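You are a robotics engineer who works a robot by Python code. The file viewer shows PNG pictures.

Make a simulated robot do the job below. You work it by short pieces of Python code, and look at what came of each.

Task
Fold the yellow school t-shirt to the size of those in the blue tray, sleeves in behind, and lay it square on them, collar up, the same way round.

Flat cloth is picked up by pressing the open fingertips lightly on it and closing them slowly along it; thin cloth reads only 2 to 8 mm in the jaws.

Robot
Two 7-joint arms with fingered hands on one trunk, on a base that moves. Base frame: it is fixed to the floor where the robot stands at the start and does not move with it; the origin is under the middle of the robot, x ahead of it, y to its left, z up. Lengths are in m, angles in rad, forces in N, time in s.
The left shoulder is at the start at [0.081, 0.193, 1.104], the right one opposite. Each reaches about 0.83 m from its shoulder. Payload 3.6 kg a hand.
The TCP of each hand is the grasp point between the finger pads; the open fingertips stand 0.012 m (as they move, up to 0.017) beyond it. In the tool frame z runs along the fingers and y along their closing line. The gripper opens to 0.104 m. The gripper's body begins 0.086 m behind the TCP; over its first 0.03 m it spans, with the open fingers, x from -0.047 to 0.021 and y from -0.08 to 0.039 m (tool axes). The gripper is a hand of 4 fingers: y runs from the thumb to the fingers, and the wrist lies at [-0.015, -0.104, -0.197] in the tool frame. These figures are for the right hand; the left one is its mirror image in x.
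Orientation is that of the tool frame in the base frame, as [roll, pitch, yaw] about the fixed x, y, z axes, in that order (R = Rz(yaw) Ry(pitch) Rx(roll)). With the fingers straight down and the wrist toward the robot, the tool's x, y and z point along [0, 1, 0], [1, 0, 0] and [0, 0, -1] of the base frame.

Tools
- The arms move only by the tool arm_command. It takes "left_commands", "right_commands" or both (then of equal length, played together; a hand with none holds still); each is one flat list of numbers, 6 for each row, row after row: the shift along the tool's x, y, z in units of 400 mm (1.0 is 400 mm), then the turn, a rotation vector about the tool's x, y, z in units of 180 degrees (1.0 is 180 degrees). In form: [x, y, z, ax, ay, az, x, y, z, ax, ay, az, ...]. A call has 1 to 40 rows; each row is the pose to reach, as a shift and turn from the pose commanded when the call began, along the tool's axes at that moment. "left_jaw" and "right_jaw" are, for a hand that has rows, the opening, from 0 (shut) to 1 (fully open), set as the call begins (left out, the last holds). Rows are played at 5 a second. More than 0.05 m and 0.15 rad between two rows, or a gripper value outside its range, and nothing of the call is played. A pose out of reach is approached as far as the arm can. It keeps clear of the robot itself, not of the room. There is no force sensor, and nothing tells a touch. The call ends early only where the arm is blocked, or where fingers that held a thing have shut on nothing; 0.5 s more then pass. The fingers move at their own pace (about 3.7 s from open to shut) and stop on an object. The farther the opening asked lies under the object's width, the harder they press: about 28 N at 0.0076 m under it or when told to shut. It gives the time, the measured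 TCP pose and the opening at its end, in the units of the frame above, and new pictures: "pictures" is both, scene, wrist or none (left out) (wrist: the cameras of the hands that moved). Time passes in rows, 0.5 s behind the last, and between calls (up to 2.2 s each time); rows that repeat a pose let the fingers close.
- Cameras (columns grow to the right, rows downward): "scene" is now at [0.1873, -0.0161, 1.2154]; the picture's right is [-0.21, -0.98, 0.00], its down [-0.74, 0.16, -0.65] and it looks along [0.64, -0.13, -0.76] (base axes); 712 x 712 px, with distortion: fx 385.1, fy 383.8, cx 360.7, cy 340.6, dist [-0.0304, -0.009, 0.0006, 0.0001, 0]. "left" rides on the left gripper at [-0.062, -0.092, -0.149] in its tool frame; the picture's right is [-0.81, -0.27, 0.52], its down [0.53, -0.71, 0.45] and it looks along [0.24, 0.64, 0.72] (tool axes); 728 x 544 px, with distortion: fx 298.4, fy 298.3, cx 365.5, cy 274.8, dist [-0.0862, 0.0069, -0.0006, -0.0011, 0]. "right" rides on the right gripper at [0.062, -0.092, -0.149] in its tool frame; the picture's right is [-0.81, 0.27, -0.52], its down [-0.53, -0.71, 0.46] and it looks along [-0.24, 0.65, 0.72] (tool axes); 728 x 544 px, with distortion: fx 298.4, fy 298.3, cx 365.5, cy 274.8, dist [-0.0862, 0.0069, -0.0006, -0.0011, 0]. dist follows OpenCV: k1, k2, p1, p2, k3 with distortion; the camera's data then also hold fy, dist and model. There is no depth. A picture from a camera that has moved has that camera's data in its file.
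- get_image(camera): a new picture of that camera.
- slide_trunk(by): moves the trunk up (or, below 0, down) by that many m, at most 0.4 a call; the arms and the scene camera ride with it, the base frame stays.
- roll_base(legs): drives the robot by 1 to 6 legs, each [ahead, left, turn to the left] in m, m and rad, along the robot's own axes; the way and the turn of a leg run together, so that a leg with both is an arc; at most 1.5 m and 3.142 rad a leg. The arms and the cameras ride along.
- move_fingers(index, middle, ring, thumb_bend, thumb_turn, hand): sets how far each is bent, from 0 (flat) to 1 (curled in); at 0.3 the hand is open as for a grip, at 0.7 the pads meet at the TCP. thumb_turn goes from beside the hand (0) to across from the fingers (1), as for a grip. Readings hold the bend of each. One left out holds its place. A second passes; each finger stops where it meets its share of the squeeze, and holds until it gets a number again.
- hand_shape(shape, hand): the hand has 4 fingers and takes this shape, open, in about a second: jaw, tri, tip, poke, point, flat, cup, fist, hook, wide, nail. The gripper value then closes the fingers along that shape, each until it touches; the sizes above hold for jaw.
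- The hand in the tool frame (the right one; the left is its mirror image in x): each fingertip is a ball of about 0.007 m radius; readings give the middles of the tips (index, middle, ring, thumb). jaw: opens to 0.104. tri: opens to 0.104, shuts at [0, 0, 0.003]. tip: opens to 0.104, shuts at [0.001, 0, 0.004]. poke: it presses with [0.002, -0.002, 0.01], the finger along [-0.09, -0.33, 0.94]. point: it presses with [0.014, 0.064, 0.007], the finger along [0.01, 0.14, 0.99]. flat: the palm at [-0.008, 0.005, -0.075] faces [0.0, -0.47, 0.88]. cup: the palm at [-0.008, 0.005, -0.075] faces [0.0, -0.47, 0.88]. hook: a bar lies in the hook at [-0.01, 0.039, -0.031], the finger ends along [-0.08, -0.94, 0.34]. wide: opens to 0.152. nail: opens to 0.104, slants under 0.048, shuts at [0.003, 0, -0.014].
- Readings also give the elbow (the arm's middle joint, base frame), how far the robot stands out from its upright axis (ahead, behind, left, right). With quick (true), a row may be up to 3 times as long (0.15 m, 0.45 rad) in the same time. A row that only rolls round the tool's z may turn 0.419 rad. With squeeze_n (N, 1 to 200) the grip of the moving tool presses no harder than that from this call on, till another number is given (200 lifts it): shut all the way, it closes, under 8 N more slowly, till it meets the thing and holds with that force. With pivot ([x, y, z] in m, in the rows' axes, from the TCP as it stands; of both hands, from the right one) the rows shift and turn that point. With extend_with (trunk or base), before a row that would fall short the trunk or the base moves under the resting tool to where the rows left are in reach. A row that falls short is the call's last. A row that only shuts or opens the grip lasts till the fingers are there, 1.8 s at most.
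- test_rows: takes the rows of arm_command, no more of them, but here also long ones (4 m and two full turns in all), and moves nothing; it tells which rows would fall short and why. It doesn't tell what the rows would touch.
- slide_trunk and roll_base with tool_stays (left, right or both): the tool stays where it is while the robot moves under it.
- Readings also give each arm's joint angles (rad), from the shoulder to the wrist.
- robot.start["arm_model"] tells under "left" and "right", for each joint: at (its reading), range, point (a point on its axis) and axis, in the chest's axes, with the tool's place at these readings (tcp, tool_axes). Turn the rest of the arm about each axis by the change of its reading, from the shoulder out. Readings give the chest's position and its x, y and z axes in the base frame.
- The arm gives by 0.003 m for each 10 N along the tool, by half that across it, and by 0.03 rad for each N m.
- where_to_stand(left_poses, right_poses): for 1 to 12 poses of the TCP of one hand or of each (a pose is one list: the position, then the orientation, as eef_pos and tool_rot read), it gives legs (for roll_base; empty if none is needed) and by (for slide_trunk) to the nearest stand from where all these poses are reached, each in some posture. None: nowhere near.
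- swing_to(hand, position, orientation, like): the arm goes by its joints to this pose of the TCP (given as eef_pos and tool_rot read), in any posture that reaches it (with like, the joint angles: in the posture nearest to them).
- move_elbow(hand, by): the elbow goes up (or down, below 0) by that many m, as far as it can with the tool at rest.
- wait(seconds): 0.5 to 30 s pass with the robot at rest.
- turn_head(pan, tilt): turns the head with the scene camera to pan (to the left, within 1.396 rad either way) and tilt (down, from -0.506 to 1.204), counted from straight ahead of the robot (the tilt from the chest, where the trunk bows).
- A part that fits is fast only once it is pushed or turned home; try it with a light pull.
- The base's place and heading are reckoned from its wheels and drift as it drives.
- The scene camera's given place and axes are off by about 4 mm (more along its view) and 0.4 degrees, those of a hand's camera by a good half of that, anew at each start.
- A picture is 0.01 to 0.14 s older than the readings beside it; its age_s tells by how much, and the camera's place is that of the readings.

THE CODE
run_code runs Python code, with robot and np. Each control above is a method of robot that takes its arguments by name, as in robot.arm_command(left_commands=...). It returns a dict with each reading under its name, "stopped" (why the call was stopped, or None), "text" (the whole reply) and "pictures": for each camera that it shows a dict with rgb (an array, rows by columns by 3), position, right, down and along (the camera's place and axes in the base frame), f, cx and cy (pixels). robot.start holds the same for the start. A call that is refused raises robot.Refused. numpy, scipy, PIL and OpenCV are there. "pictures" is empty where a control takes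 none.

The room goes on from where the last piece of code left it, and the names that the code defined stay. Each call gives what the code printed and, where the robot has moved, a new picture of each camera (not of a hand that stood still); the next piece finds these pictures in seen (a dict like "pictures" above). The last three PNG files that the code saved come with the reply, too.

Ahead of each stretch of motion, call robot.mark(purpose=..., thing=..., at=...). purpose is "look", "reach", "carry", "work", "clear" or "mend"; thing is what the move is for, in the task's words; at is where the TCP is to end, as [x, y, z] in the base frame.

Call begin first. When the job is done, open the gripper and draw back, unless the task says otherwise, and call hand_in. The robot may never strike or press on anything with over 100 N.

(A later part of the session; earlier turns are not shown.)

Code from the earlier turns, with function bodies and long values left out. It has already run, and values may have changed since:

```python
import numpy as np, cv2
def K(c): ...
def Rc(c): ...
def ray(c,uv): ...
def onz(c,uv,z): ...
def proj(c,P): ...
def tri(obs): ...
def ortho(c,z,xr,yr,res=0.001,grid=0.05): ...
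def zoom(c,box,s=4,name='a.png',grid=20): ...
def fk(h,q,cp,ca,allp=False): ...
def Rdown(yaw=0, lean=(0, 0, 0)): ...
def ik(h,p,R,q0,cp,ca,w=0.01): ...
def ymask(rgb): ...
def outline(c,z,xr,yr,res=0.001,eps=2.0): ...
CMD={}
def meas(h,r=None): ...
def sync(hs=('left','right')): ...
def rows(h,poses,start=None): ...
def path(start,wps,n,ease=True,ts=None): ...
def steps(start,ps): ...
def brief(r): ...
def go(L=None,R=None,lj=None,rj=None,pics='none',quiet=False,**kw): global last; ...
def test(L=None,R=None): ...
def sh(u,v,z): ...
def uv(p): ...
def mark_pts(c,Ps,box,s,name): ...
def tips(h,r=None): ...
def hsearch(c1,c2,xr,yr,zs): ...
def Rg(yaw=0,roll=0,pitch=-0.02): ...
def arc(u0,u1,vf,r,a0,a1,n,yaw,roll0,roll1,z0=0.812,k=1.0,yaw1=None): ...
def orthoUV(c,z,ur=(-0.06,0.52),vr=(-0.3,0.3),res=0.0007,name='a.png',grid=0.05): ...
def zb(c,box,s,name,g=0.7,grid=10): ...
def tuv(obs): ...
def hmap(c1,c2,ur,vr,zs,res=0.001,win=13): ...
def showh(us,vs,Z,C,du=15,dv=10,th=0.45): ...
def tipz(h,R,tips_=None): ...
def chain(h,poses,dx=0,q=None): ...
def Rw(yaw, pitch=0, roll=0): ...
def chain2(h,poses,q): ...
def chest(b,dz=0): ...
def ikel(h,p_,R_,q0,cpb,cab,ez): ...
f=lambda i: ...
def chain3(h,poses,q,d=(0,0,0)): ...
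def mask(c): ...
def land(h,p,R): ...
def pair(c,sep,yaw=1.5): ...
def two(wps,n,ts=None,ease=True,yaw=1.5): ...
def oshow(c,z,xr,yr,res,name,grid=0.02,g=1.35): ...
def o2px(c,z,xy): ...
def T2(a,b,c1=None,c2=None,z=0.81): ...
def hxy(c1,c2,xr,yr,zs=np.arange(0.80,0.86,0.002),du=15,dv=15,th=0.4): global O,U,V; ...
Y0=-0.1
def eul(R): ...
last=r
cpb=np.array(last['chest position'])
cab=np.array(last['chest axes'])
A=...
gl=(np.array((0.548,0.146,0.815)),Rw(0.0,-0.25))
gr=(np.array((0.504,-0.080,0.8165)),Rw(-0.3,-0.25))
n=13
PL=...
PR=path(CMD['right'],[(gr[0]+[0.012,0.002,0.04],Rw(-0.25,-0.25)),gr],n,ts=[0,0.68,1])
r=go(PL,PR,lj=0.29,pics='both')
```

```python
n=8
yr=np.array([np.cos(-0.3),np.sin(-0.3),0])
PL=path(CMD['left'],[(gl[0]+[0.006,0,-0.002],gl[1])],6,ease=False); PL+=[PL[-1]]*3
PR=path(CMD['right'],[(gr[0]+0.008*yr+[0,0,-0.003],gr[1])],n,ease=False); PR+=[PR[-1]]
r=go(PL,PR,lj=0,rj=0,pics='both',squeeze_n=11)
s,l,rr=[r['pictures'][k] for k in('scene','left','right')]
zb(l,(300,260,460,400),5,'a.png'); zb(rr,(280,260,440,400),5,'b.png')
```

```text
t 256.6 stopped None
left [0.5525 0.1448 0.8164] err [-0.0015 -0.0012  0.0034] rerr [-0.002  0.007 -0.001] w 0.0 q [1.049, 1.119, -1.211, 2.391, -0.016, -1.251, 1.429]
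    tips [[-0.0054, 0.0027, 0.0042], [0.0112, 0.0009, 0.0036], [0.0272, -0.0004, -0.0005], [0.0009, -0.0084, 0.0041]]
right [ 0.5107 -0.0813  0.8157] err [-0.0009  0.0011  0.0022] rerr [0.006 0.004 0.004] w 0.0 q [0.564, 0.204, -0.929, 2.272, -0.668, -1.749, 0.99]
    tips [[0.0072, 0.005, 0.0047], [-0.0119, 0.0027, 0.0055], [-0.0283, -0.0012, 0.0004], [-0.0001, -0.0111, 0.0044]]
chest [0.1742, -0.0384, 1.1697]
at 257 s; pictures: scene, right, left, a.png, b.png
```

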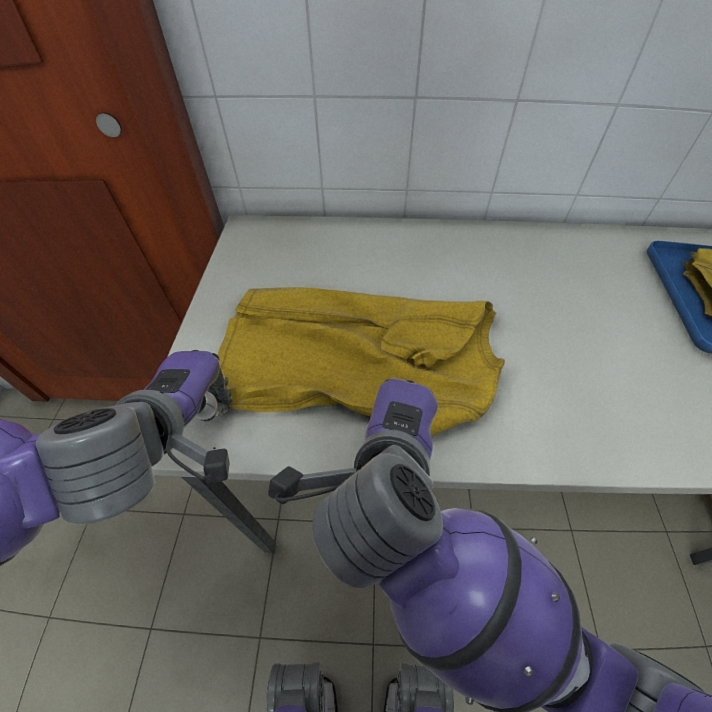

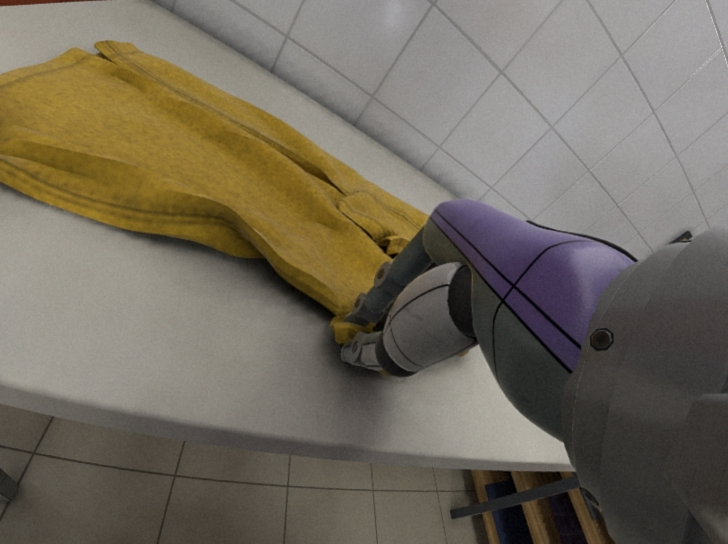

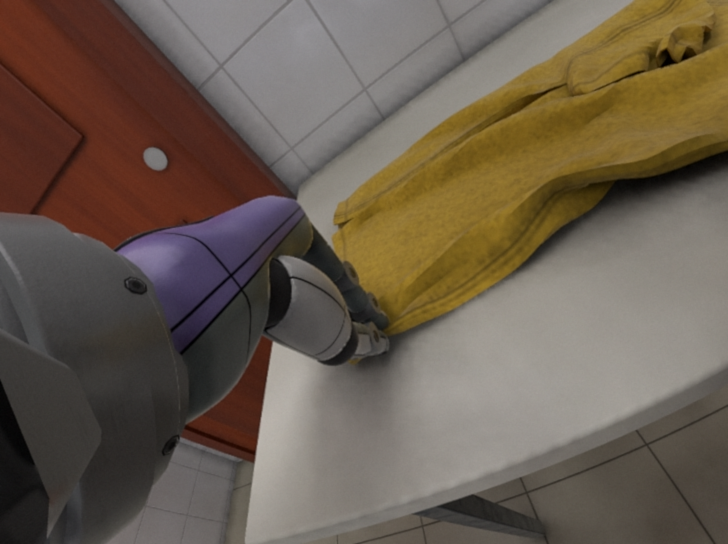

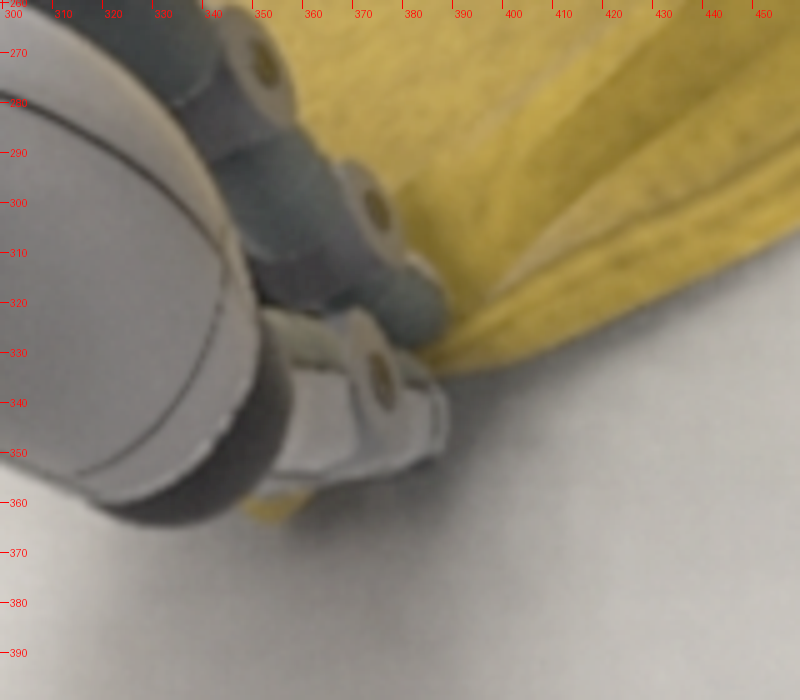

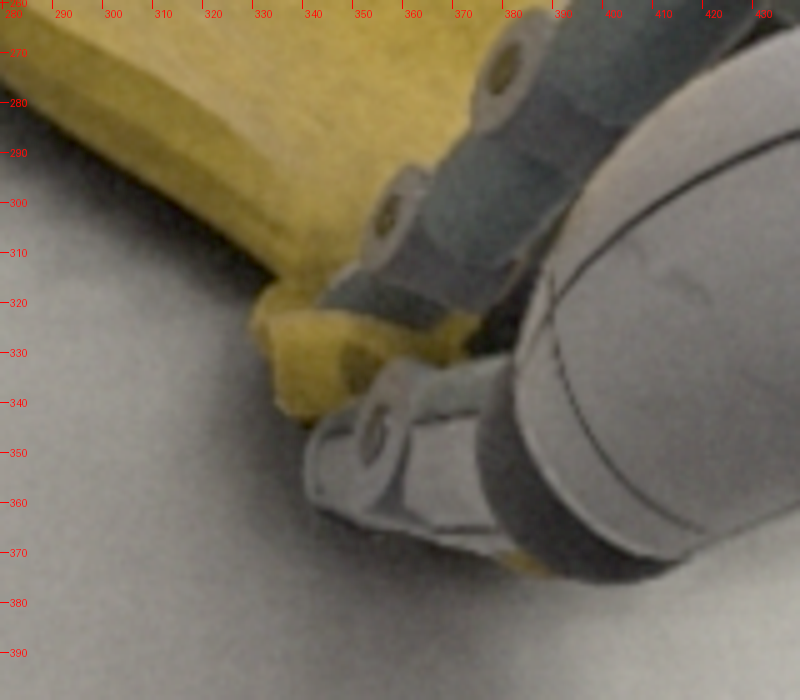

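```python
n=14
PL=path(CMD['left'],[((0.565,0.147,0.85),Rw(0,-0.15)),((0.605,0.15,0.875),Rw(0,0.05))],n)
PR=path(CMD['right'],[((0.535,-0.11,0.90),Rw(-0.15,0.0)),((0.605,-0.14,0.985),Rw(-0.1,0.15))],n)
print(steps(CMD['left'],PL),steps(CMD['right'],PR)); test(PL,PR)
chain3('right',PR[3::5],np.array(last['right_joint angles']))
```

```text
(np.float64(0.008), 0.031) (np.float64(0.019), 0.058)
right hand would fall short: row 8, 9, 10, 11, 12, 13, 14 (row 8: the arm would meet the robot's body; short by 0.005 m and 0.0 rad; another posture of the arm reaches the last pose; with extend_with the robot looks for a place from which the rows are in reach)
left fingertips at the last pose, as now bent (base frame): [[0.608, 0.145, 0.871], [0.605, 0.161, 0.871], [0.605, 0.177, 0.875], [0.597, 0.151, 0.872]]
right fingertips at the last pose, as now bent (base frame): [[0.61, -0.135, 0.979], [0.605, -0.152, 0.98], [0.601, -0.168, 0.985], [0.594, -0.139, 0.983]]
right [ 0.521 -0.097  0.86 ] err 0.000 0.00 [ 0.68  0.17 -0.78  2.39 -0.42 -1.93  0.78] elbow [ 0.27 -0.26  0.86] wrist [ 0.39 -0.08  1.04]
right [ 0.558 -0.123  0.938] err 0.009 0.07 [ 0.76 -0.37 -0.26  2.35 -0.56 -1.98 -0.03] elbow [ 0.29 -0.11  0.89] wrist [ 0.45 -0.12  1.13]
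right [ 0.605 -0.14   0.985] err 0.026 0.17 [ 0.98 -0.37 -0.11  2.18 -0.5  -1.98 -0.09] elbow [ 0.35 -0.12  0.92] wrist [ 0.51 -0.14  1.16]
at 257 s; pictures: scene
```

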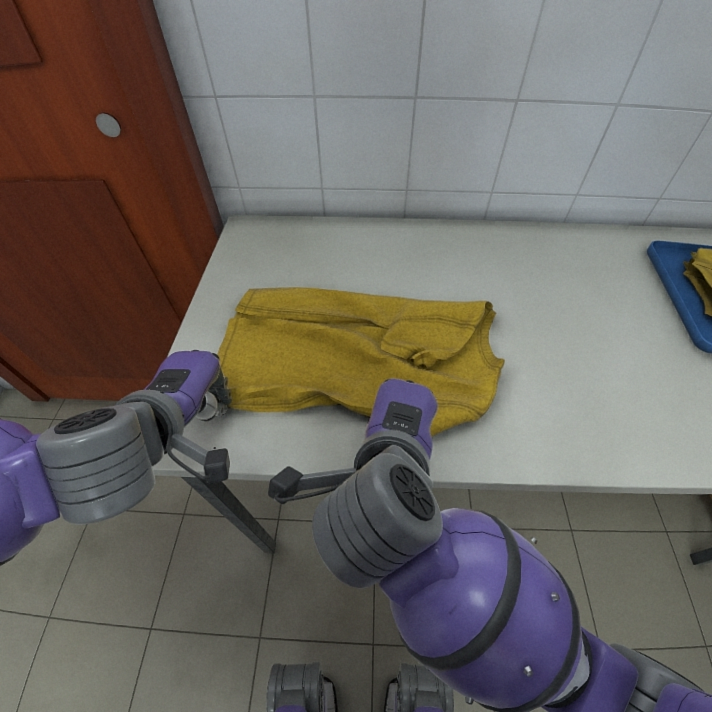

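```python
q=np.array(last['right_joint angles']); p,R=CMD['right']
print(last['right_elbow'])
for dq in np.arange(0,12):
    g=q.copy(); g[2]-=0.12; g[0]+=0.08
    q,e1,e2=ik('right',p,R,g,cpb,cab); Ps=fk('right',q,cpb,cab,True)[2]; print(q.round(2),round(e1,3),Ps[3].round(2))
    if dq in(3,7): chain3('right',PR[3::5]+[((0.555,-0.14,0.915),Rw(-0.05,0.0))],q)
```

```text
[0.227, -0.272, 0.851]
[ 0.61  0.24 -0.97  2.27 -0.65 -1.78  1.04] 0.0 [ 0.24 -0.28  0.85]
[ 0.65  0.27 -1.01  2.27 -0.62 -1.81  1.08] 0.0 [ 0.25 -0.29  0.86]
[ 0.69  0.29 -1.05  2.27 -0.58 -1.84  1.13] 0.0 [ 0.26 -0.3   0.86]
[ 0.74  0.32 -1.09  2.27 -0.55 -1.87  1.18] 0.0 [ 0.28 -0.3   0.87]
right [ 0.521 -0.097  0.86 ] err 0.000 0.00 [ 0.77  0.25 -0.85  2.39 -0.34 -1.98  0.91] elbow [ 0.29 -0.29  0.87] wrist [ 0.39 -0.08  1.04]
right [ 0.558 -0.123  0.938] err 0.009 0.07 [ 0.76 -0.37 -0.26  2.35 -0.56 -1.98 -0.03] elbow [ 0.29 -0.11  0.89] wrist [ 0.45 -0.12  1.13]
right [ 0.605 -0.14   0.985] err 0.026 0.17 [ 0.98 -0.37 -0.11  2.18 -0.5  -1.98 -0.09] elbow [ 0.35 -0.12  0.92] wrist [ 0.51 -0.14  1.16]
right [ 0.555 -0.14   0.915] err 0.000 0.00 [ 0.71 -0.34 -0.18  2.39 -0.45 -1.95 -0.12] elbow [ 0.28 -0.12  0.88] wrist [ 0.45 -0.15  1.11]
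[ 0.79  0.34 -1.14  2.27 -0.51 -1.9   1.23] 0.0 [ 0.29 -0.31  0.87]
[ 0.84  0.36 -1.18  2.27 -0.48 -1.93  1.28] 0.0 [ 0.3  -0.32  0.88]
[ 0.89  0.38 -1.23  2.27 -0.44 -1.95  1.33] 0.0 [ 0.31 -0.32  0.89]
[ 0.94  0.39 -1.27  2.27 -0.4  -1.97  1.38] 0.0 [ 0.32 -0.33  0.89]
right [ 0.521 -0.097  0.86 ] err 0.000 0.00 [ 0.77  0.25 -0.85  2.39 -0.33 -1.98  0.91] elbow [ 0.29 -0.29  0.87] wrist [ 0.39 -0.08  1.04]
right [ 0.558 -0.123  0.938] err 0.009 0.07 [ 0.76 -0.37 -0.26  2.35 -0.56 -1.98 -0.03] elbow [ 0.29 -0.11  0.89] wrist [ 0.45 -0.12  1.13]
right [ 0.605 -0.14   0.985] err 0.026 0.17 [ 0.98 -0.37 -0.11  2.18 -0.5  -1.98 -0.09] elbow [ 0.35 -0.12  0.92] wrist [ 0.51 -0.14  1.16]
right [ 0.555 -0.14   0.915] err 0.000 0.00 [ 0.71 -0.34 -0.18  2.39 -0.45 -1.95 -0.12] elbow [ 0.28 -0.12  0.88] wrist [ 0.45 -0.15  1.11]
[ 0.96  0.4  -1.29  2.27 -0.38 -1.98  1.4 ] 0.0 [ 0.33 -0.33  0.9 ]
[ 0.96  0.4  -1.29  2.27 -0.38 -1.98  1.4 ] 0.0 [ 0.33 -0.33  0.9 ]
[ 0.96  0.4  -1.29  2.27 -0.38 -1.98  1.4 ] 0.0 [ 0.33 -0.33  0.9 ]
[ 0.96  0.4  -1.29  2.27 -0.38 -1.98  1.4 ] 0.0 [ 0.33 -0.33  0.9 ]
at 257 s; pictures: none, as the robot has not moved
```

```python
n=15
PL=path(CMD['left'],[((0.565,0.147,0.85),Rw(0,-0.15)),((0.605,0.15,0.875),Rw(0,0.05))],n)
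PR=path(CMD['right'],[((0.535,-0.115,0.885),Rw(0.25,-0.15)),((0.61,-0.14,0.985),Rw(0.35,-0.1))],n)
PR3=path(PR[-1],[((0.56,-0.14,0.915),Rw(0.3,-0.1)),((0.64,-0.14,0.91),Rw(0.15,0.1)),((0.70,-0.14,0.845),Rw(0.0,0.4))],15)
print(steps(CMD['left'],PL),steps(CMD['right'],PR)); test(R=PR+PR3)
chain3('right',(PR+PR3)[2::3],np.array(last['right_joint angles']))
```

```text
(np.float64(0.007), 0.029) (np.float64(0.022), 0.086)
every row is in reach
right fingertips at the last pose, as now bent (base frame): [[0.703, -0.134, 0.838], [0.7, -0.151, 0.84], [0.699, -0.167, 0.845], [0.688, -0.139, 0.846]]
right [ 0.513 -0.091  0.826] err 0.000 0.00 [ 0.58  0.28 -0.88  2.36 -0.52 -1.71  0.9 ] elbow [ 0.23 -0.3   0.86] wrist [ 0.37 -0.08  0.99]
right [ 0.523 -0.104  0.854] err 0.000 0.00 [ 0.66  0.39 -0.76  2.46 -0.18 -1.69  0.73] elbow [ 0.26 -0.33  0.87] wrist [ 0.38 -0.13  1.03]
right [ 0.541 -0.119  0.896] err 0.000 0.00 [ 0.8   0.46 -0.57  2.48  0.23 -1.71  0.57] elbow [ 0.3  -0.36  0.89] wrist [ 0.42 -0.17  1.08]
right [ 0.578 -0.132  0.947] err 0.000 0.00 [ 1.01  0.43 -0.46  2.38  0.47 -1.82  0.49] elbow [ 0.35 -0.35  0.92] wrist [ 0.46 -0.19  1.13]
right [ 0.61  -0.14   0.985] err 0.000 0.00 [ 1.17  0.4  -0.4   2.26  0.6  -1.87  0.43] elbow [ 0.39 -0.35  0.95] wrist [ 0.5  -0.2   1.17]
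right [ 0.573 -0.14   0.943] err 0.000 0.00 [ 0.99  0.45 -0.43  2.39  0.5  -1.81  0.48] elbow [ 0.35 -0.36  0.92] wrist [ 0.46 -0.19  1.13]
right [ 0.564 -0.14   0.914] err 0.000 0.00 [ 0.91  0.46 -0.47  2.4   0.42 -1.79  0.51] elbow [ 0.33 -0.36  0.91] wrist [ 0.46 -0.19  1.1 ]
right [ 0.641 -0.14   0.91 ] err 0.000 0.00 [ 1.16  0.32 -0.5   1.98  0.43 -1.86  0.5 ] elbow [ 0.39 -0.32  0.94] wrist [ 0.56 -0.17  1.12]
right [ 0.682 -0.14   0.879] err 0.000 0.00 [ 1.28  0.23 -0.52  1.61  0.44 -1.84  0.48] elbow [ 0.42 -0.29  0.96] wrist [ 0.64 -0.16  1.1 ]
right [ 0.7   -0.14   0.845] err 0.000 0.00 [ 1.33  0.18 -0.53  1.35  0.43 -1.79  0.47] elbow [ 0.44 -0.27  0.97] wrist [ 0.68 -0.16  1.07]
at 257 s; pictures: scene
```

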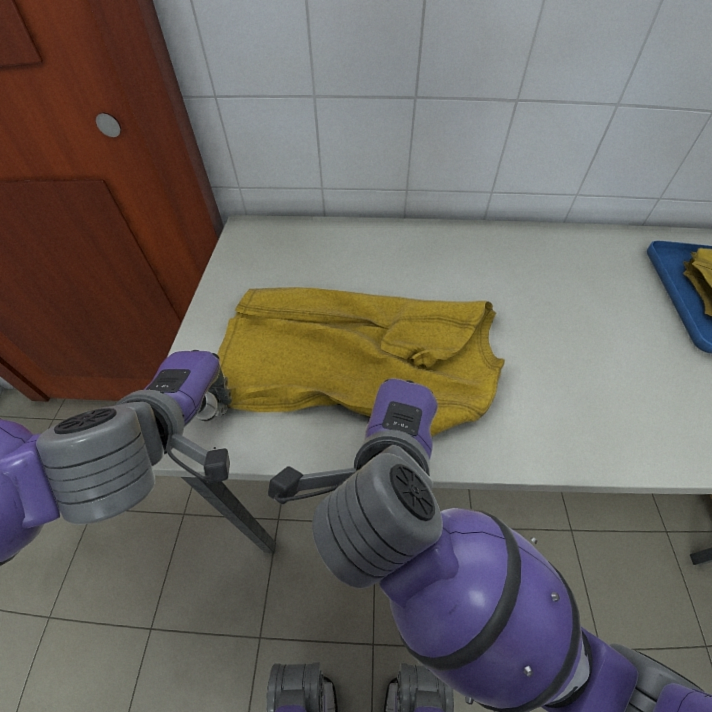

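```python
PR=path(CMD['right'],[((0.535,-0.115,0.885),Rw(0.25,-0.15)),((0.60,-0.14,0.972),Rw(0.35,-0.1))],n)
robot.mark(purpose='work',thing='near side of the yellow t-shirt',at=[0.70,-0.14,0.845])
r=go(PL,PR,pics='both')
s,l,rr=[r['pictures'][k] for k in('scene','left','right')]
```

```text
t 260.2 stopped None
left [0.6051 0.1469 0.8769] err [ 0.0001 -0.0031  0.0019] rerr [-0.002  0.005  0.   ] w 0.0 q [1.412, 1.012, -1.086, 2.192, 0.719, -1.405, 1.103]
    tips [[-0.0048, 0.0025, 0.004], [0.0112, 0.0009, 0.0036], [0.0272, -0.0004, -0.0005], [0.0002, -0.0086, 0.0036]]
right [ 0.5993 -0.1388  0.972 ] err [-0.0007  0.0012  0.    ] rerr [0.009 0.004 0.   ] w 0.0 q [1.126, 0.443, -0.426, 2.295, 0.6, -1.827, 0.468]
    tips [[0.0051, 0.0063, 0.005], [-0.0112, 0.0006, 0.0048], [-0.0283, -0.0012, 0.0004], [0.001, -0.01, 0.0041]]
chest [0.1751, -0.0382, 1.1699]
at 260 s; pictures: scene, right, left
```

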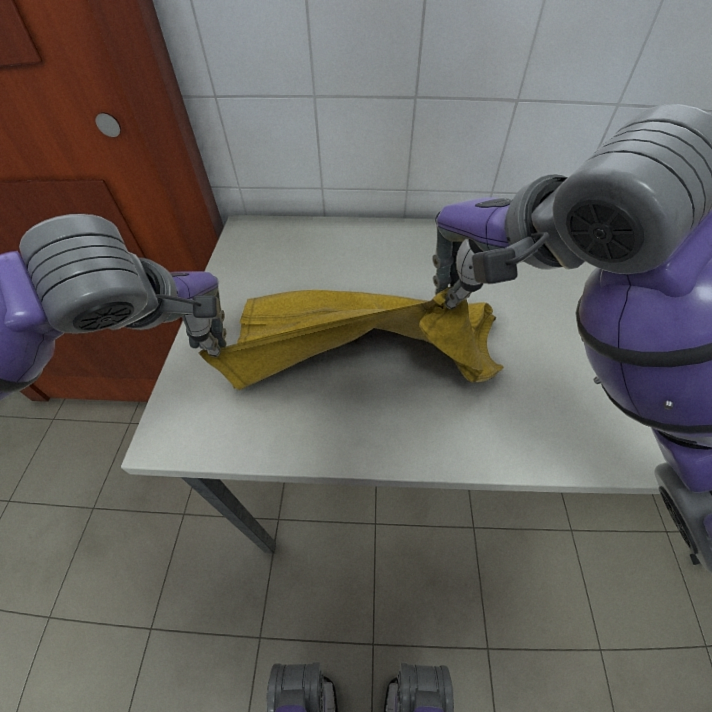

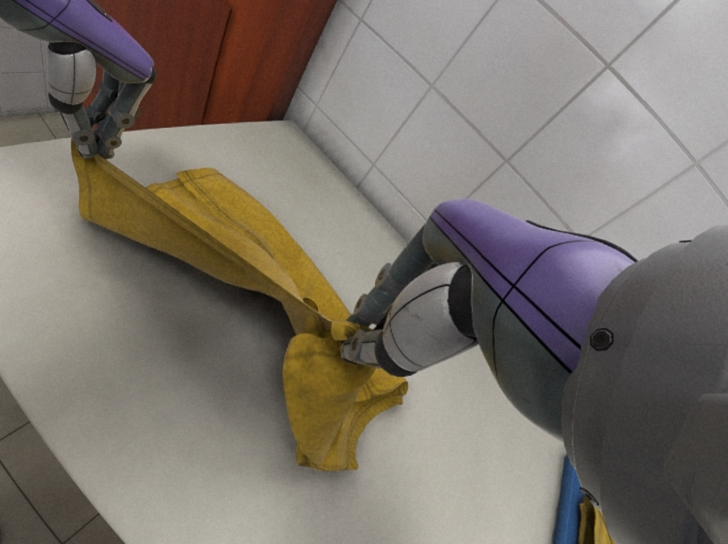

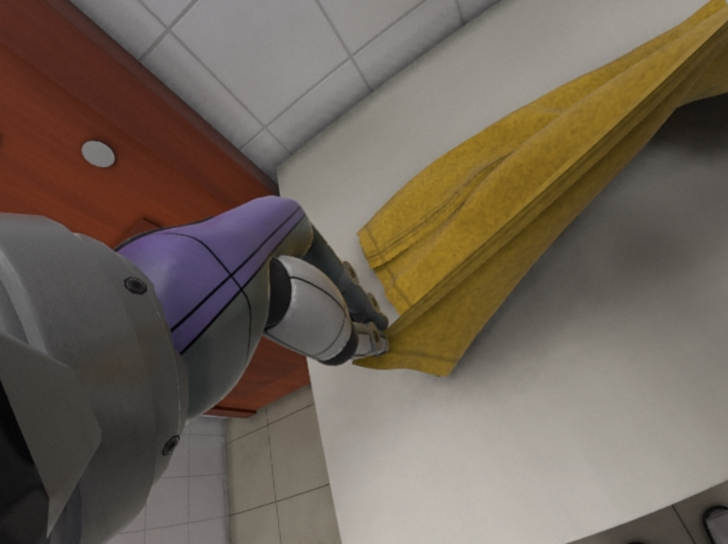

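```python
zb(s,(350,270,530,400),6,'a.png'); zb(rr,(230,260,430,480),4,'b.png'); zb(l,(330,130,600,400),3,'c.png')
print('neck near',tri([(s,(502,366)),(rr,(356,467))]),'neck far',tri([(s,(495,318)),(rr,(402,403))]))
print('hem low',tri([(s,(240,389)),(rr,(82,217)),(l,(445,376))]))
print('hem far',tri([(s,(247,299)),(rr,(213,169)),(l,(358,235))]))
print('shoulder',tri([(s,(476,382)),(rr,(298,464))]))
print('waist',tri([(s,(374,329)),(rr,(281,300))]))
```

```text
neck near (array([ 0.602 , -0.2429,  0.8217]), [0.0005, 0.0005]) neck far (array([ 0.711 , -0.2627,  0.8019]), [0.0011, 0.0011])
hem low (array([0.5755, 0.1276, 0.8082]), [0.0015, 0.0039, 0.0033])
hem far (array([0.7452, 0.145 , 0.8122]), [0.0027, 0.0032, 0.0009])
shoulder (array([ 0.5563, -0.1877,  0.8535]), [0.002, 0.002])
waist (array([ 0.6764, -0.0643,  0.8169]), [0.0004, 0.0004])
at 260 s; pictures: a.png, b.png, c.png
```

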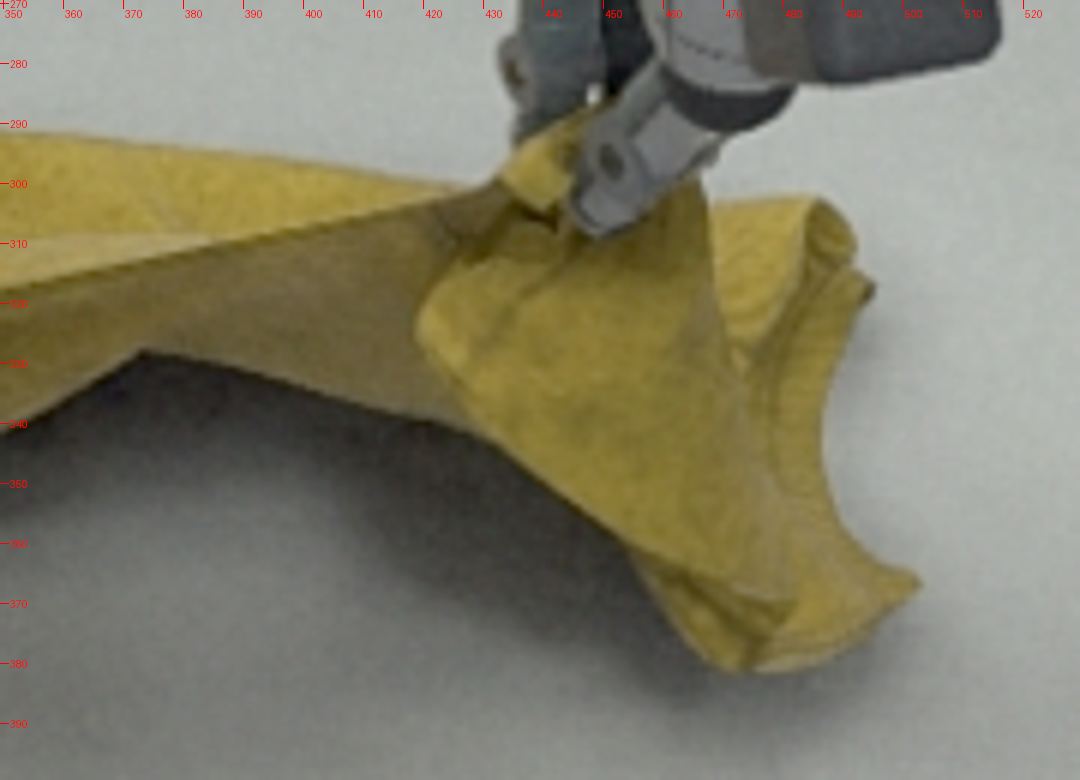

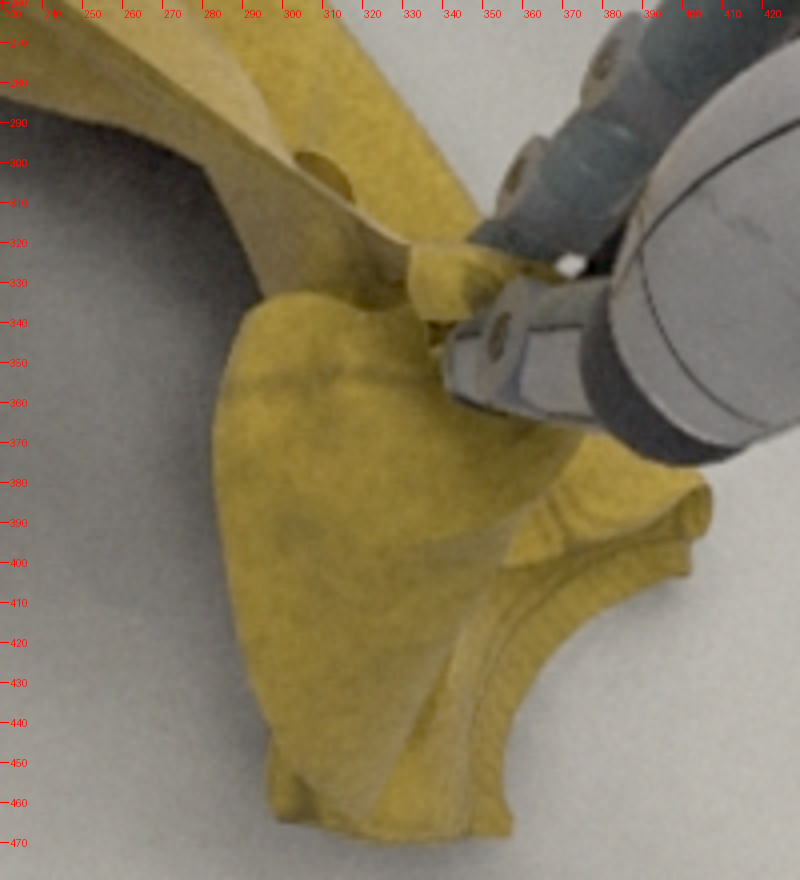

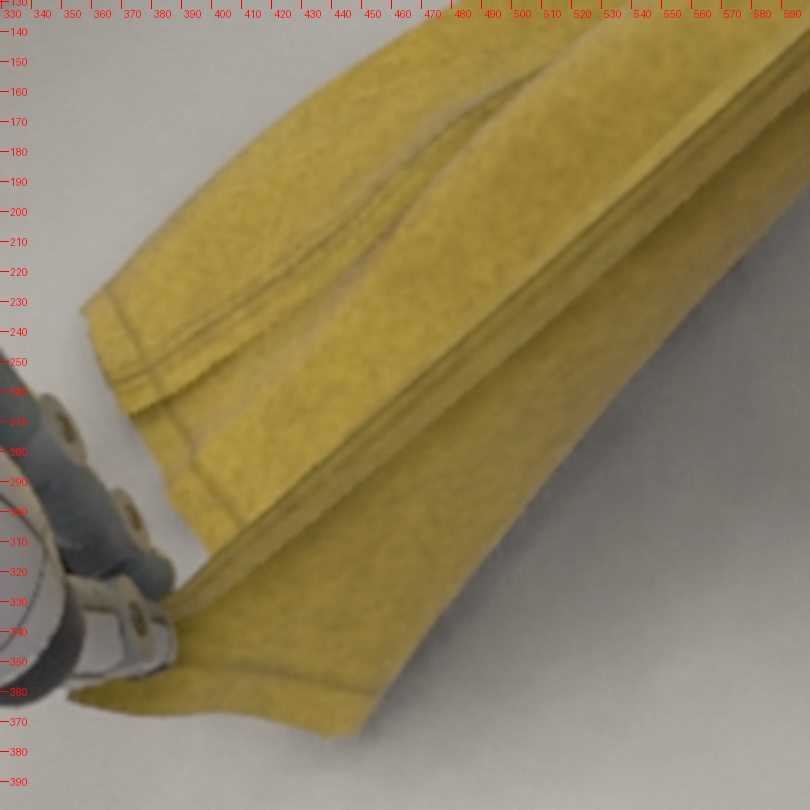

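```python
n=9
PL=path(CMD['left'],[((0.588,0.156,0.872),Rw(0,0.05))],n)
PR=path(CMD['right'],[((0.572,-0.118,0.945),Rw(0.38,-0.08)),((0.55,-0.10,0.905),Rw(0.42,-0.05))],n)
print(steps(CMD['left'],PL),steps(CMD['right'],PR)); test(PL,PR)
r=go(PL,PR,pics='both')
s,l,rr=[r['pictures'][k] for k in('scene','left','right')]
```

```text
(np.float64(0.003), 0.0) (np.float64(0.013), 0.013)
every row is in reach
left fingertips at the last pose, as now bent (base frame): [[0.591, 0.151, 0.868], [0.588, 0.167, 0.868], [0.588, 0.183, 0.872], [0.58, 0.156, 0.869]]
right fingertips at the last pose, as now bent (base frame): [[0.554, -0.092, 0.901], [0.556, -0.109, 0.9], [0.561, -0.126, 0.905], [0.541, -0.103, 0.901]]
t 262.7 stopped None
left [0.5881 0.1557 0.8727] err [ 0.0001 -0.0003  0.0007] rerr [0.004 0.003 0.003] w 0.0 q [1.375, 1.066, -1.084, 2.251, 0.702, -1.393, 1.126]
    tips [[-0.0048, 0.0025, 0.004], [0.0112, 0.0009, 0.0036], [0.0272, -0.0004, -0.0005], [0.0008, -0.0076, 0.0048]]
right [ 0.5499 -0.1001  0.9055] err [-0.0001 -0.0001  0.0005] rerr [ 0.006 -0.003 -0.003] w 0.0 q [0.948, 0.438, -0.586, 2.384, 0.449, -1.751, 0.497]
    tips [[0.0053, 0.0051, 0.0054], [-0.0112, 0.0006, 0.0048], [-0.0283, -0.0012, 0.0004], [0.001, -0.01, 0.0041]]
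chest [0.175, -0.038, 1.1699]
at 263 s; pictures: scene, right, left
```

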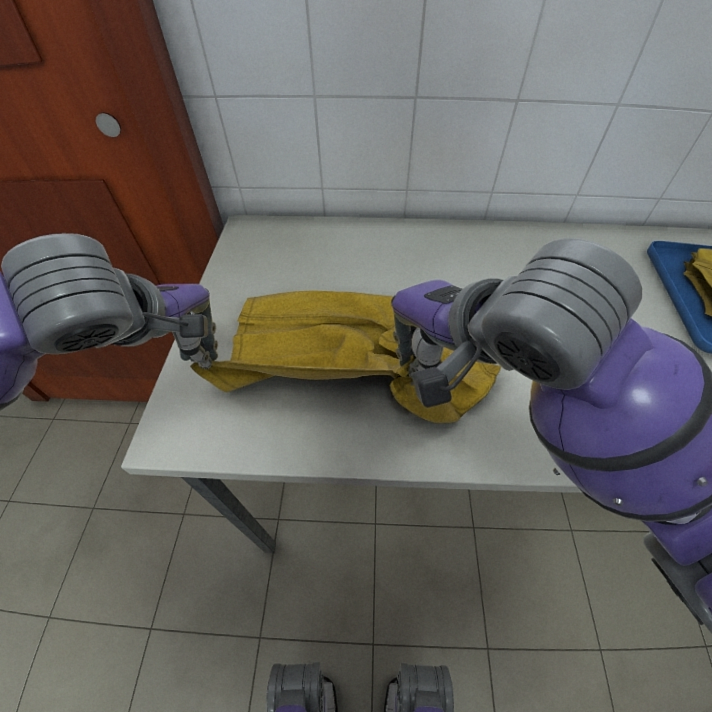

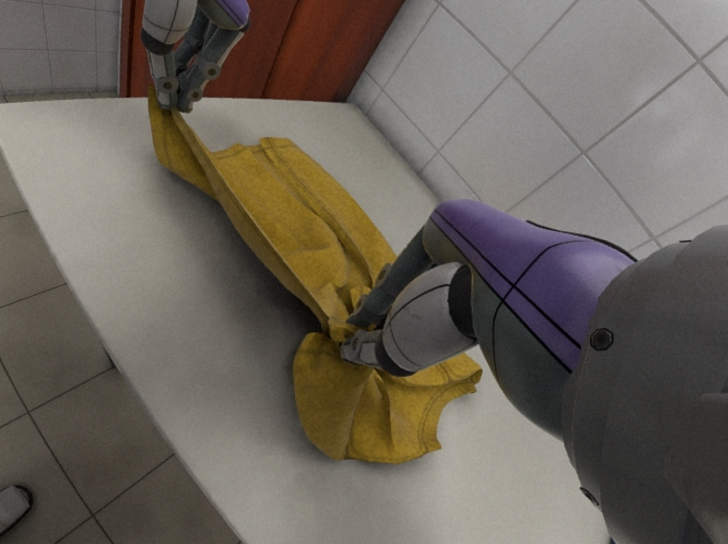

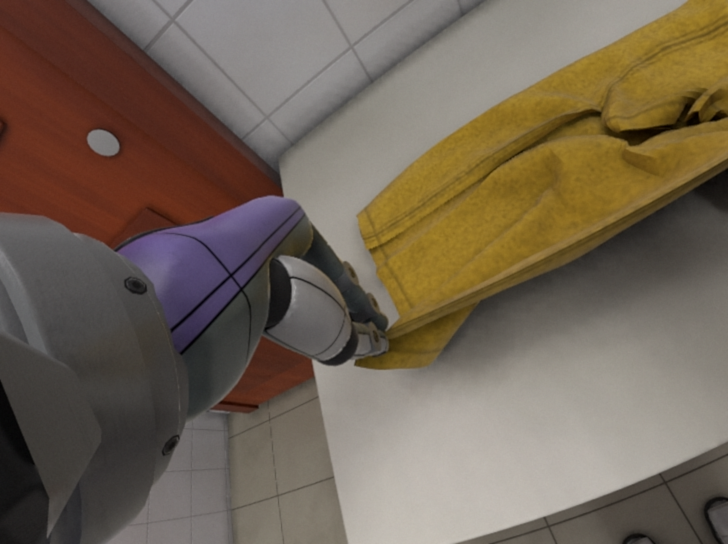

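```python
n=10
PL=path(CMD['left'],[((0.548,0.157,0.858),Rw(0,0.05)),((0.522,0.158,0.832),Rw(0,0.05))],n)
PR=path(CMD['right'],[((0.51,-0.098,0.878),Rw(0.42,0.0)),((0.478,-0.098,0.842),Rw(0.42,0.05))],n)
print(steps(CMD['left'],PL),steps(CMD['right'],PR)); test(PL,PR)
chain3('right',PR[4::5],np.array(last['right_joint angles'])); chain3('left',PL[4::5],np.array(last['left_joint angles']))
```

```text
(np.float64(0.01), 0.0) (np.float64(0.012), 0.013)
every row is in reach
left fingertips at the last pose, as now bent (base frame): [[0.524, 0.153, 0.829], [0.522, 0.169, 0.829], [0.522, 0.185, 0.833], [0.513, 0.159, 0.829]]
right fingertips at the last pose, as now bent (base frame): [[0.48, -0.091, 0.837], [0.483, -0.107, 0.837], [0.489, -0.123, 0.842], [0.468, -0.101, 0.839]]
right [ 0.51  -0.098  0.878] err 0.000 0.00 [ 0.85  0.46 -0.65  2.46  0.38 -1.78  0.54] elbow [ 0.31 -0.35  0.9 ] wrist [ 0.42 -0.15  1.08]
right [ 0.478 -0.098  0.842] err 0.000 0.00 [ 0.74  0.5  -0.71  2.48  0.3  -1.73  0.56] elbow [ 0.28 -0.36  0.89] wrist [ 0.4  -0.15  1.04]
left [0.55  0.157 0.859] err 0.000 0.00 [ 1.3   1.14 -1.11  2.37  0.63 -1.38  1.21] elbow [0.32 0.43 1.06] wrist [0.46 0.17 1.06]
left [0.522 0.158 0.832] err 0.000 0.00 [ 1.21  1.18 -1.16  2.43  0.5  -1.34  1.28] elbow [0.3  0.43 1.06] wrist [0.43 0.17 1.03]
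at 263 s; pictures: scene
```

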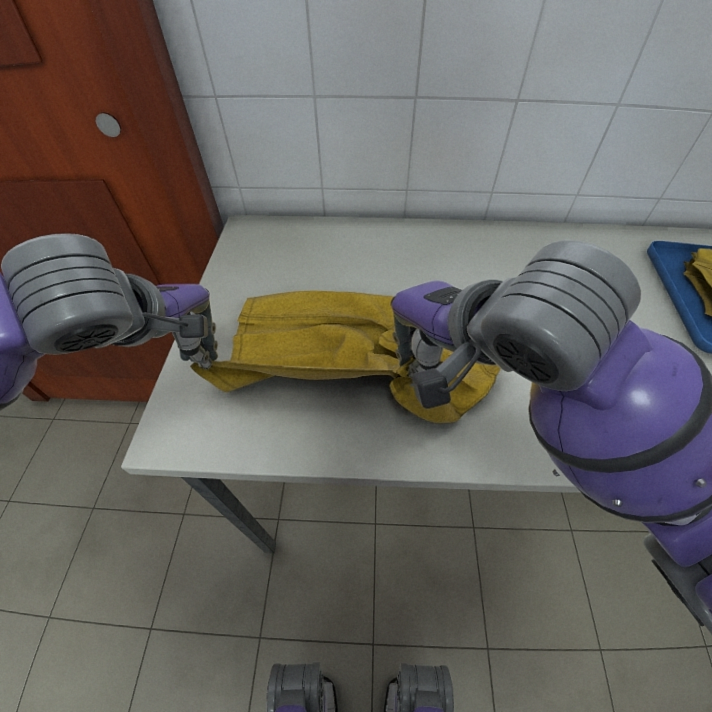

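```python
s_prev=s
r=go(PL,PR,pics='both')
s,l,rr=[r['pictures'][k] for k in('scene','left','right')]
oshow(s,0.81,(0.42,0.82),(-0.32,0.22),0.00045,'a.png'); oshow(s_prev,0.81,(0.42,0.82),(-0.32,0.22),0.00045,'b.png')
```

```text
t 265.3 stopped None
left [0.5215 0.1573 0.8325] err [-0.0005 -0.0007  0.0005] rerr [0.004 0.003 0.003] w 0.0 q [1.19, 1.171, -1.14, 2.429, 0.499, -1.353, 1.272]
    tips [[-0.0048, 0.0025, 0.004], [0.0112, 0.0009, 0.0036], [0.0272, -0.0004, -0.0005], [0.0008, -0.0076, 0.0048]]
right [ 0.4778 -0.0976  0.842 ] err [-0.0002  0.0004  0.    ] rerr [ 0.001 -0.002 -0.001] w 0.0 q [0.735, 0.494, -0.71, 2.482, 0.295, -1.726, 0.555]
    tips [[0.0053, 0.0051, 0.0054], [-0.0112, 0.0006, 0.0048], [-0.0283, -0.0012, 0.0004], [0.001, -0.01, 0.0041]]
chest [0.175, -0.038, 1.1699]
at 265 s; pictures: scene, right, left, a.png, b.png
```

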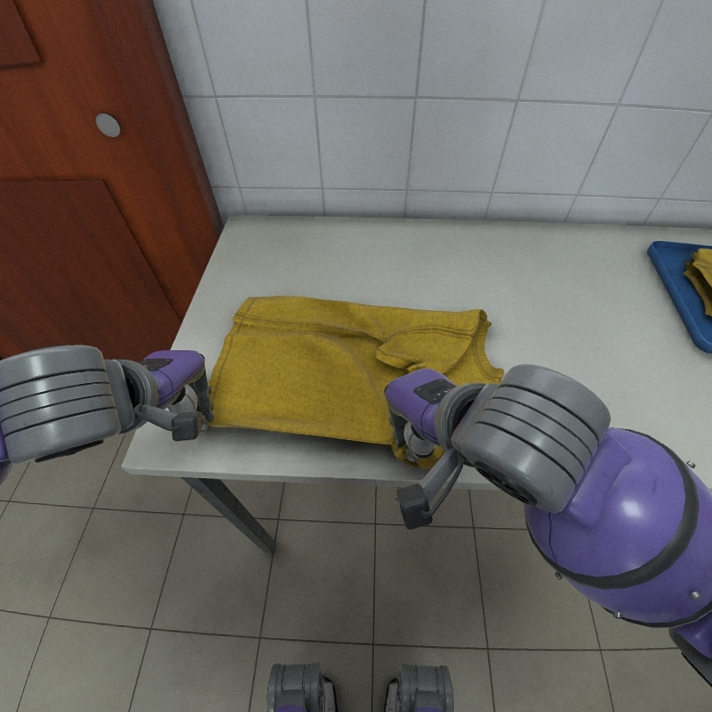

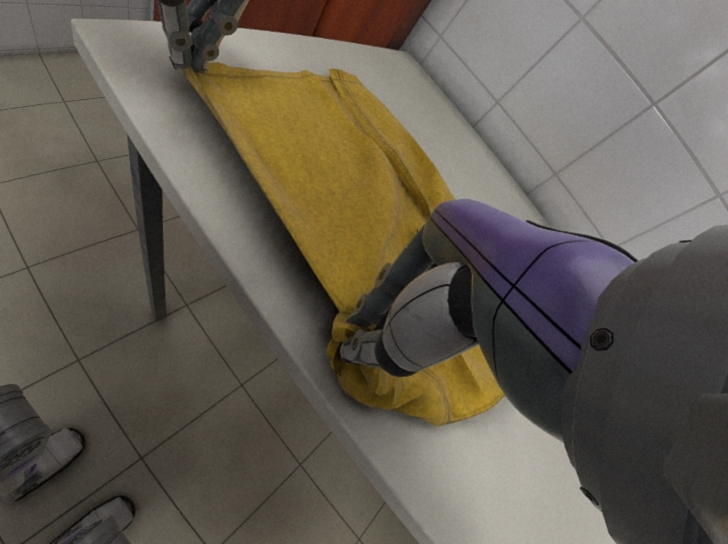

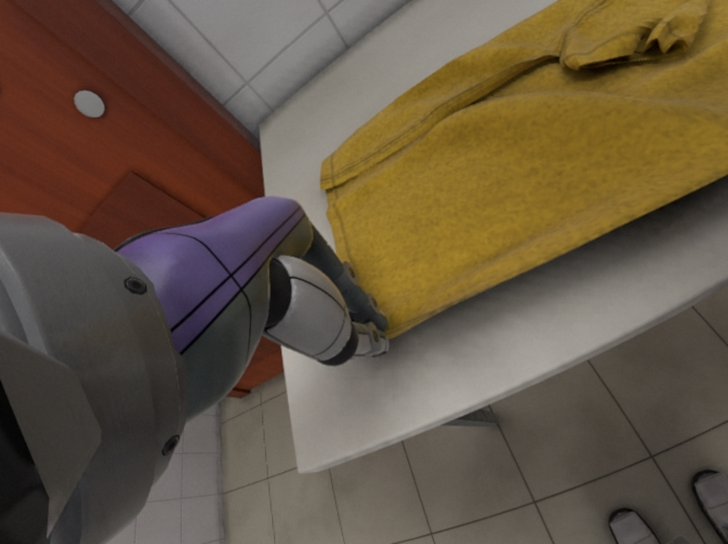

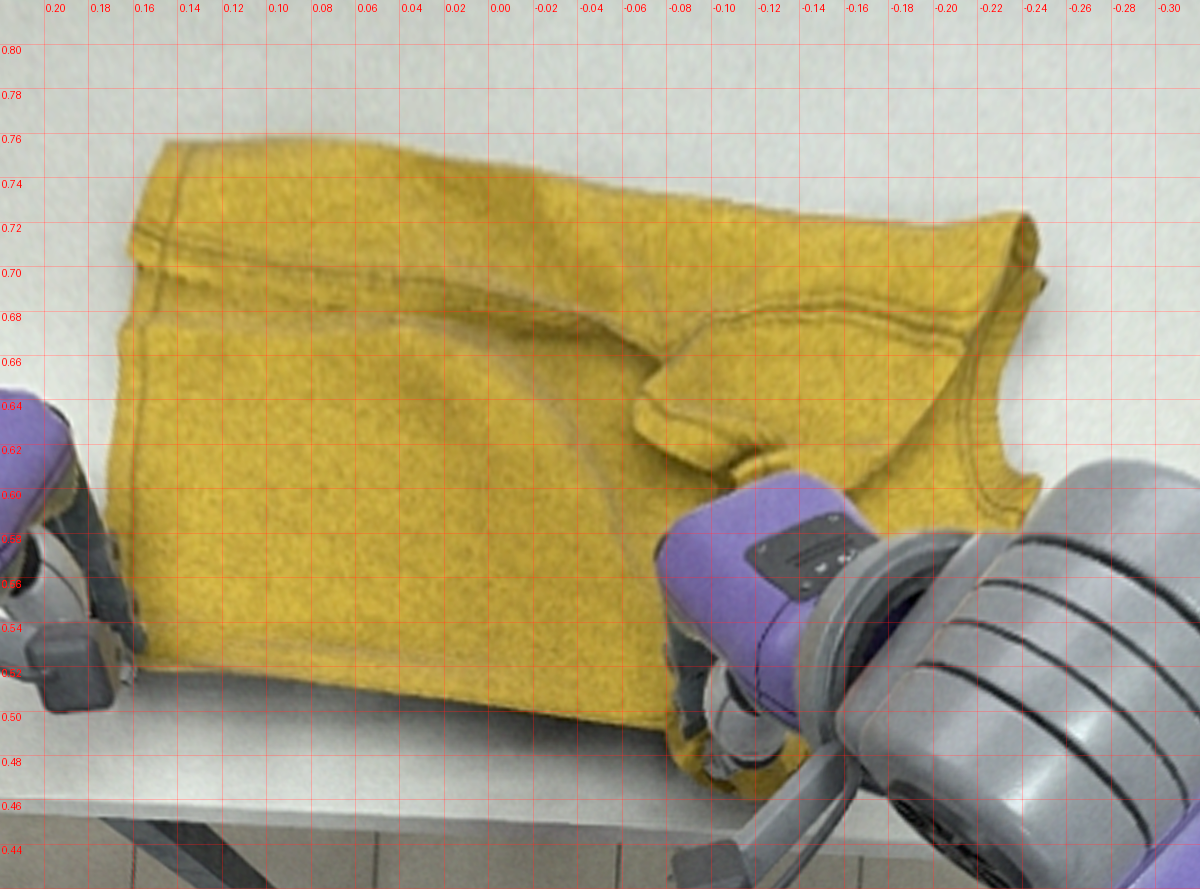

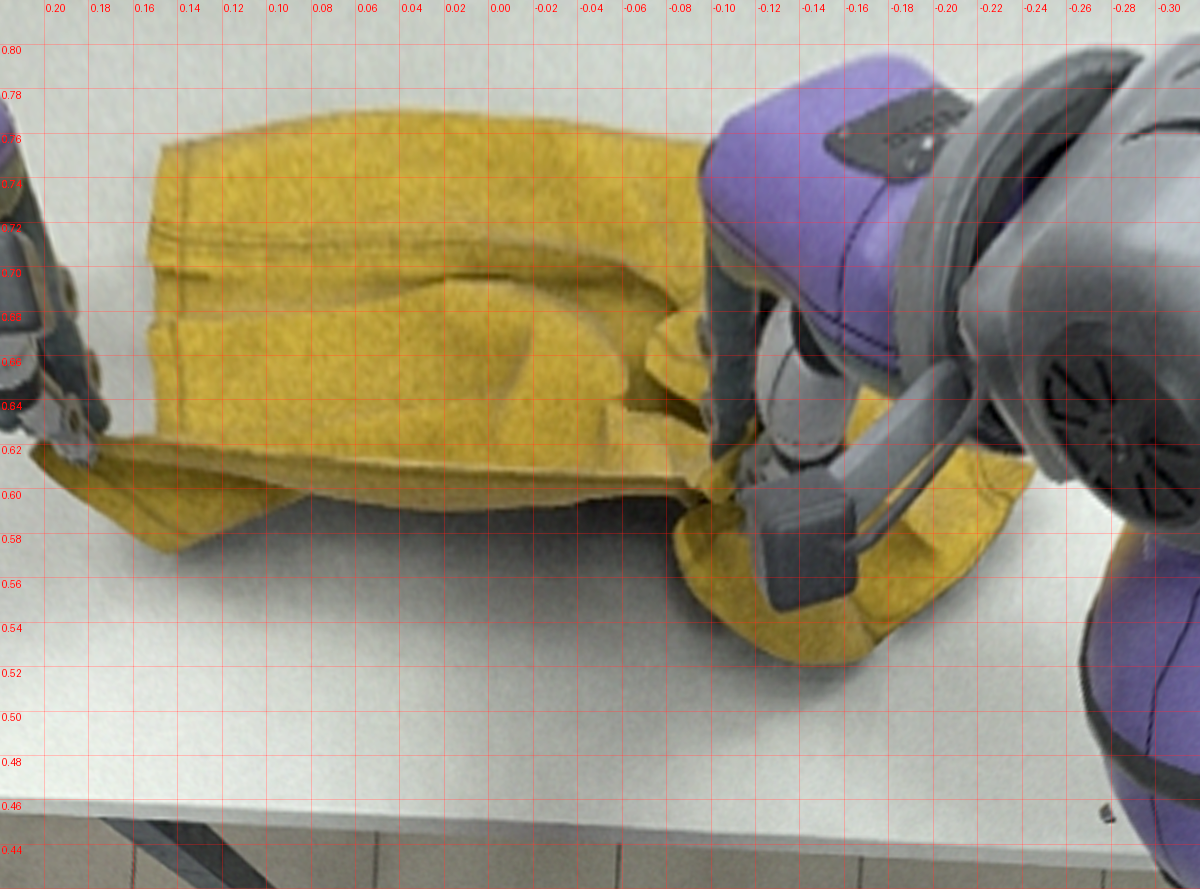

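```python
n=15
PL=path(CMD['left'],[((0.545,0.159,0.860),Rw(0,0.05)),((0.587,0.158,0.866),Rw(0,0.2)),((0.628,0.156,0.826),Rw(0,0.42))],n,ts=[0,0.3,0.62,1])
PR=path(CMD['right'],[((0.508,-0.097,0.873),Rw(0.42,0.05)),((0.56,-0.095,0.886),Rw(0.38,0.15)),((0.618,-0.095,0.842),Rw(0.3,0.38))],n,ts=[0,0.3,0.62,1])
print(steps(CMD['left'],PL),steps(CMD['right'],PR)); test(PL,PR)
```

```text
(np.float64(0.013), 0.048) (np.float64(0.016), 0.053)
every row is in reach
left fingertips at the last pose, as now bent (base frame): [[0.629, 0.151, 0.821], [0.627, 0.167, 0.822], [0.628, 0.183, 0.826], [0.619, 0.157, 0.826]]
right fingertips at the last pose, as now bent (base frame): [[0.619, -0.089, 0.836], [0.62, -0.105, 0.837], [0.625, -0.121, 0.843], [0.607, -0.097, 0.842]]
at 265 s; pictures: scene
```

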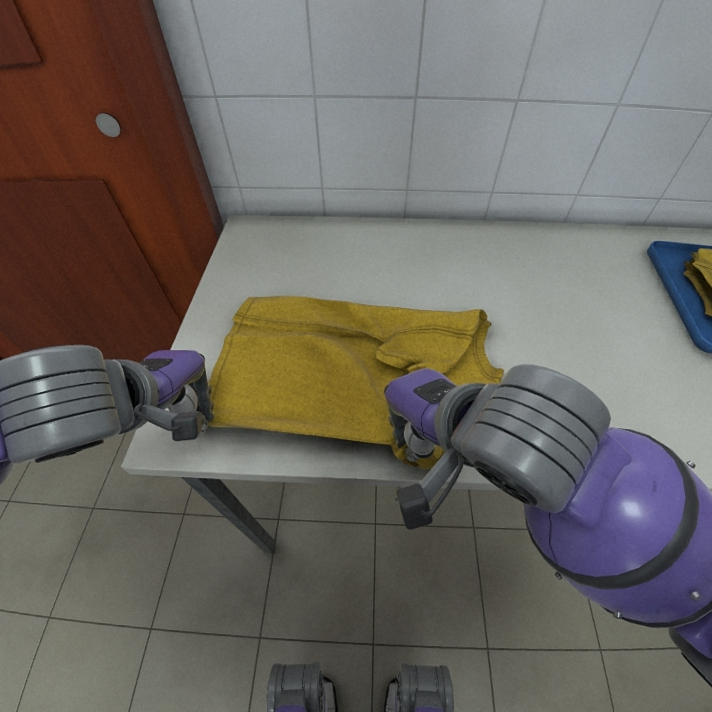

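```python
robot.mark(purpose='work',thing='near side of the yellow t-shirt',at=[0.618,-0.095,0.842])
r=go(PL,PR,pics='both')
s,l,rr=[r['pictures'][k] for k in('scene','left','right')]
oshow(s,0.815,(0.42,0.82),(-0.32,0.22),0.00045,'a.png')
```

```text
t 268.8 stopped None
left [0.6282 0.1561 0.8264] err [0.0002 0.0001 0.0004] rerr [ 0.002 -0.001  0.001] w 0.0 q [1.478, 0.82, -1.11, 1.733, 1.018, -1.482, 0.822]
    tips [[-0.0048, 0.0025, 0.004], [0.0112, 0.0009, 0.0036], [0.0272, -0.0004, -0.0005], [0.0008, -0.0076, 0.0048]]
right [ 0.6176 -0.0942  0.842 ] err [-0.0004  0.0008  0.    ] rerr [ 0.001 -0.004  0.003] w 0.0 q [1.244, 0.297, -0.744, 1.728, 0.618, -1.813, 0.513]
    tips [[0.0053, 0.0051, 0.0054], [-0.0112, 0.0006, 0.0048], [-0.0283, -0.0012, 0.0004], [0.001, -0.01, 0.0041]]
chest [0.1751, -0.0379, 1.17]
at 269 s; pictures: scene, right, left, a.png
```

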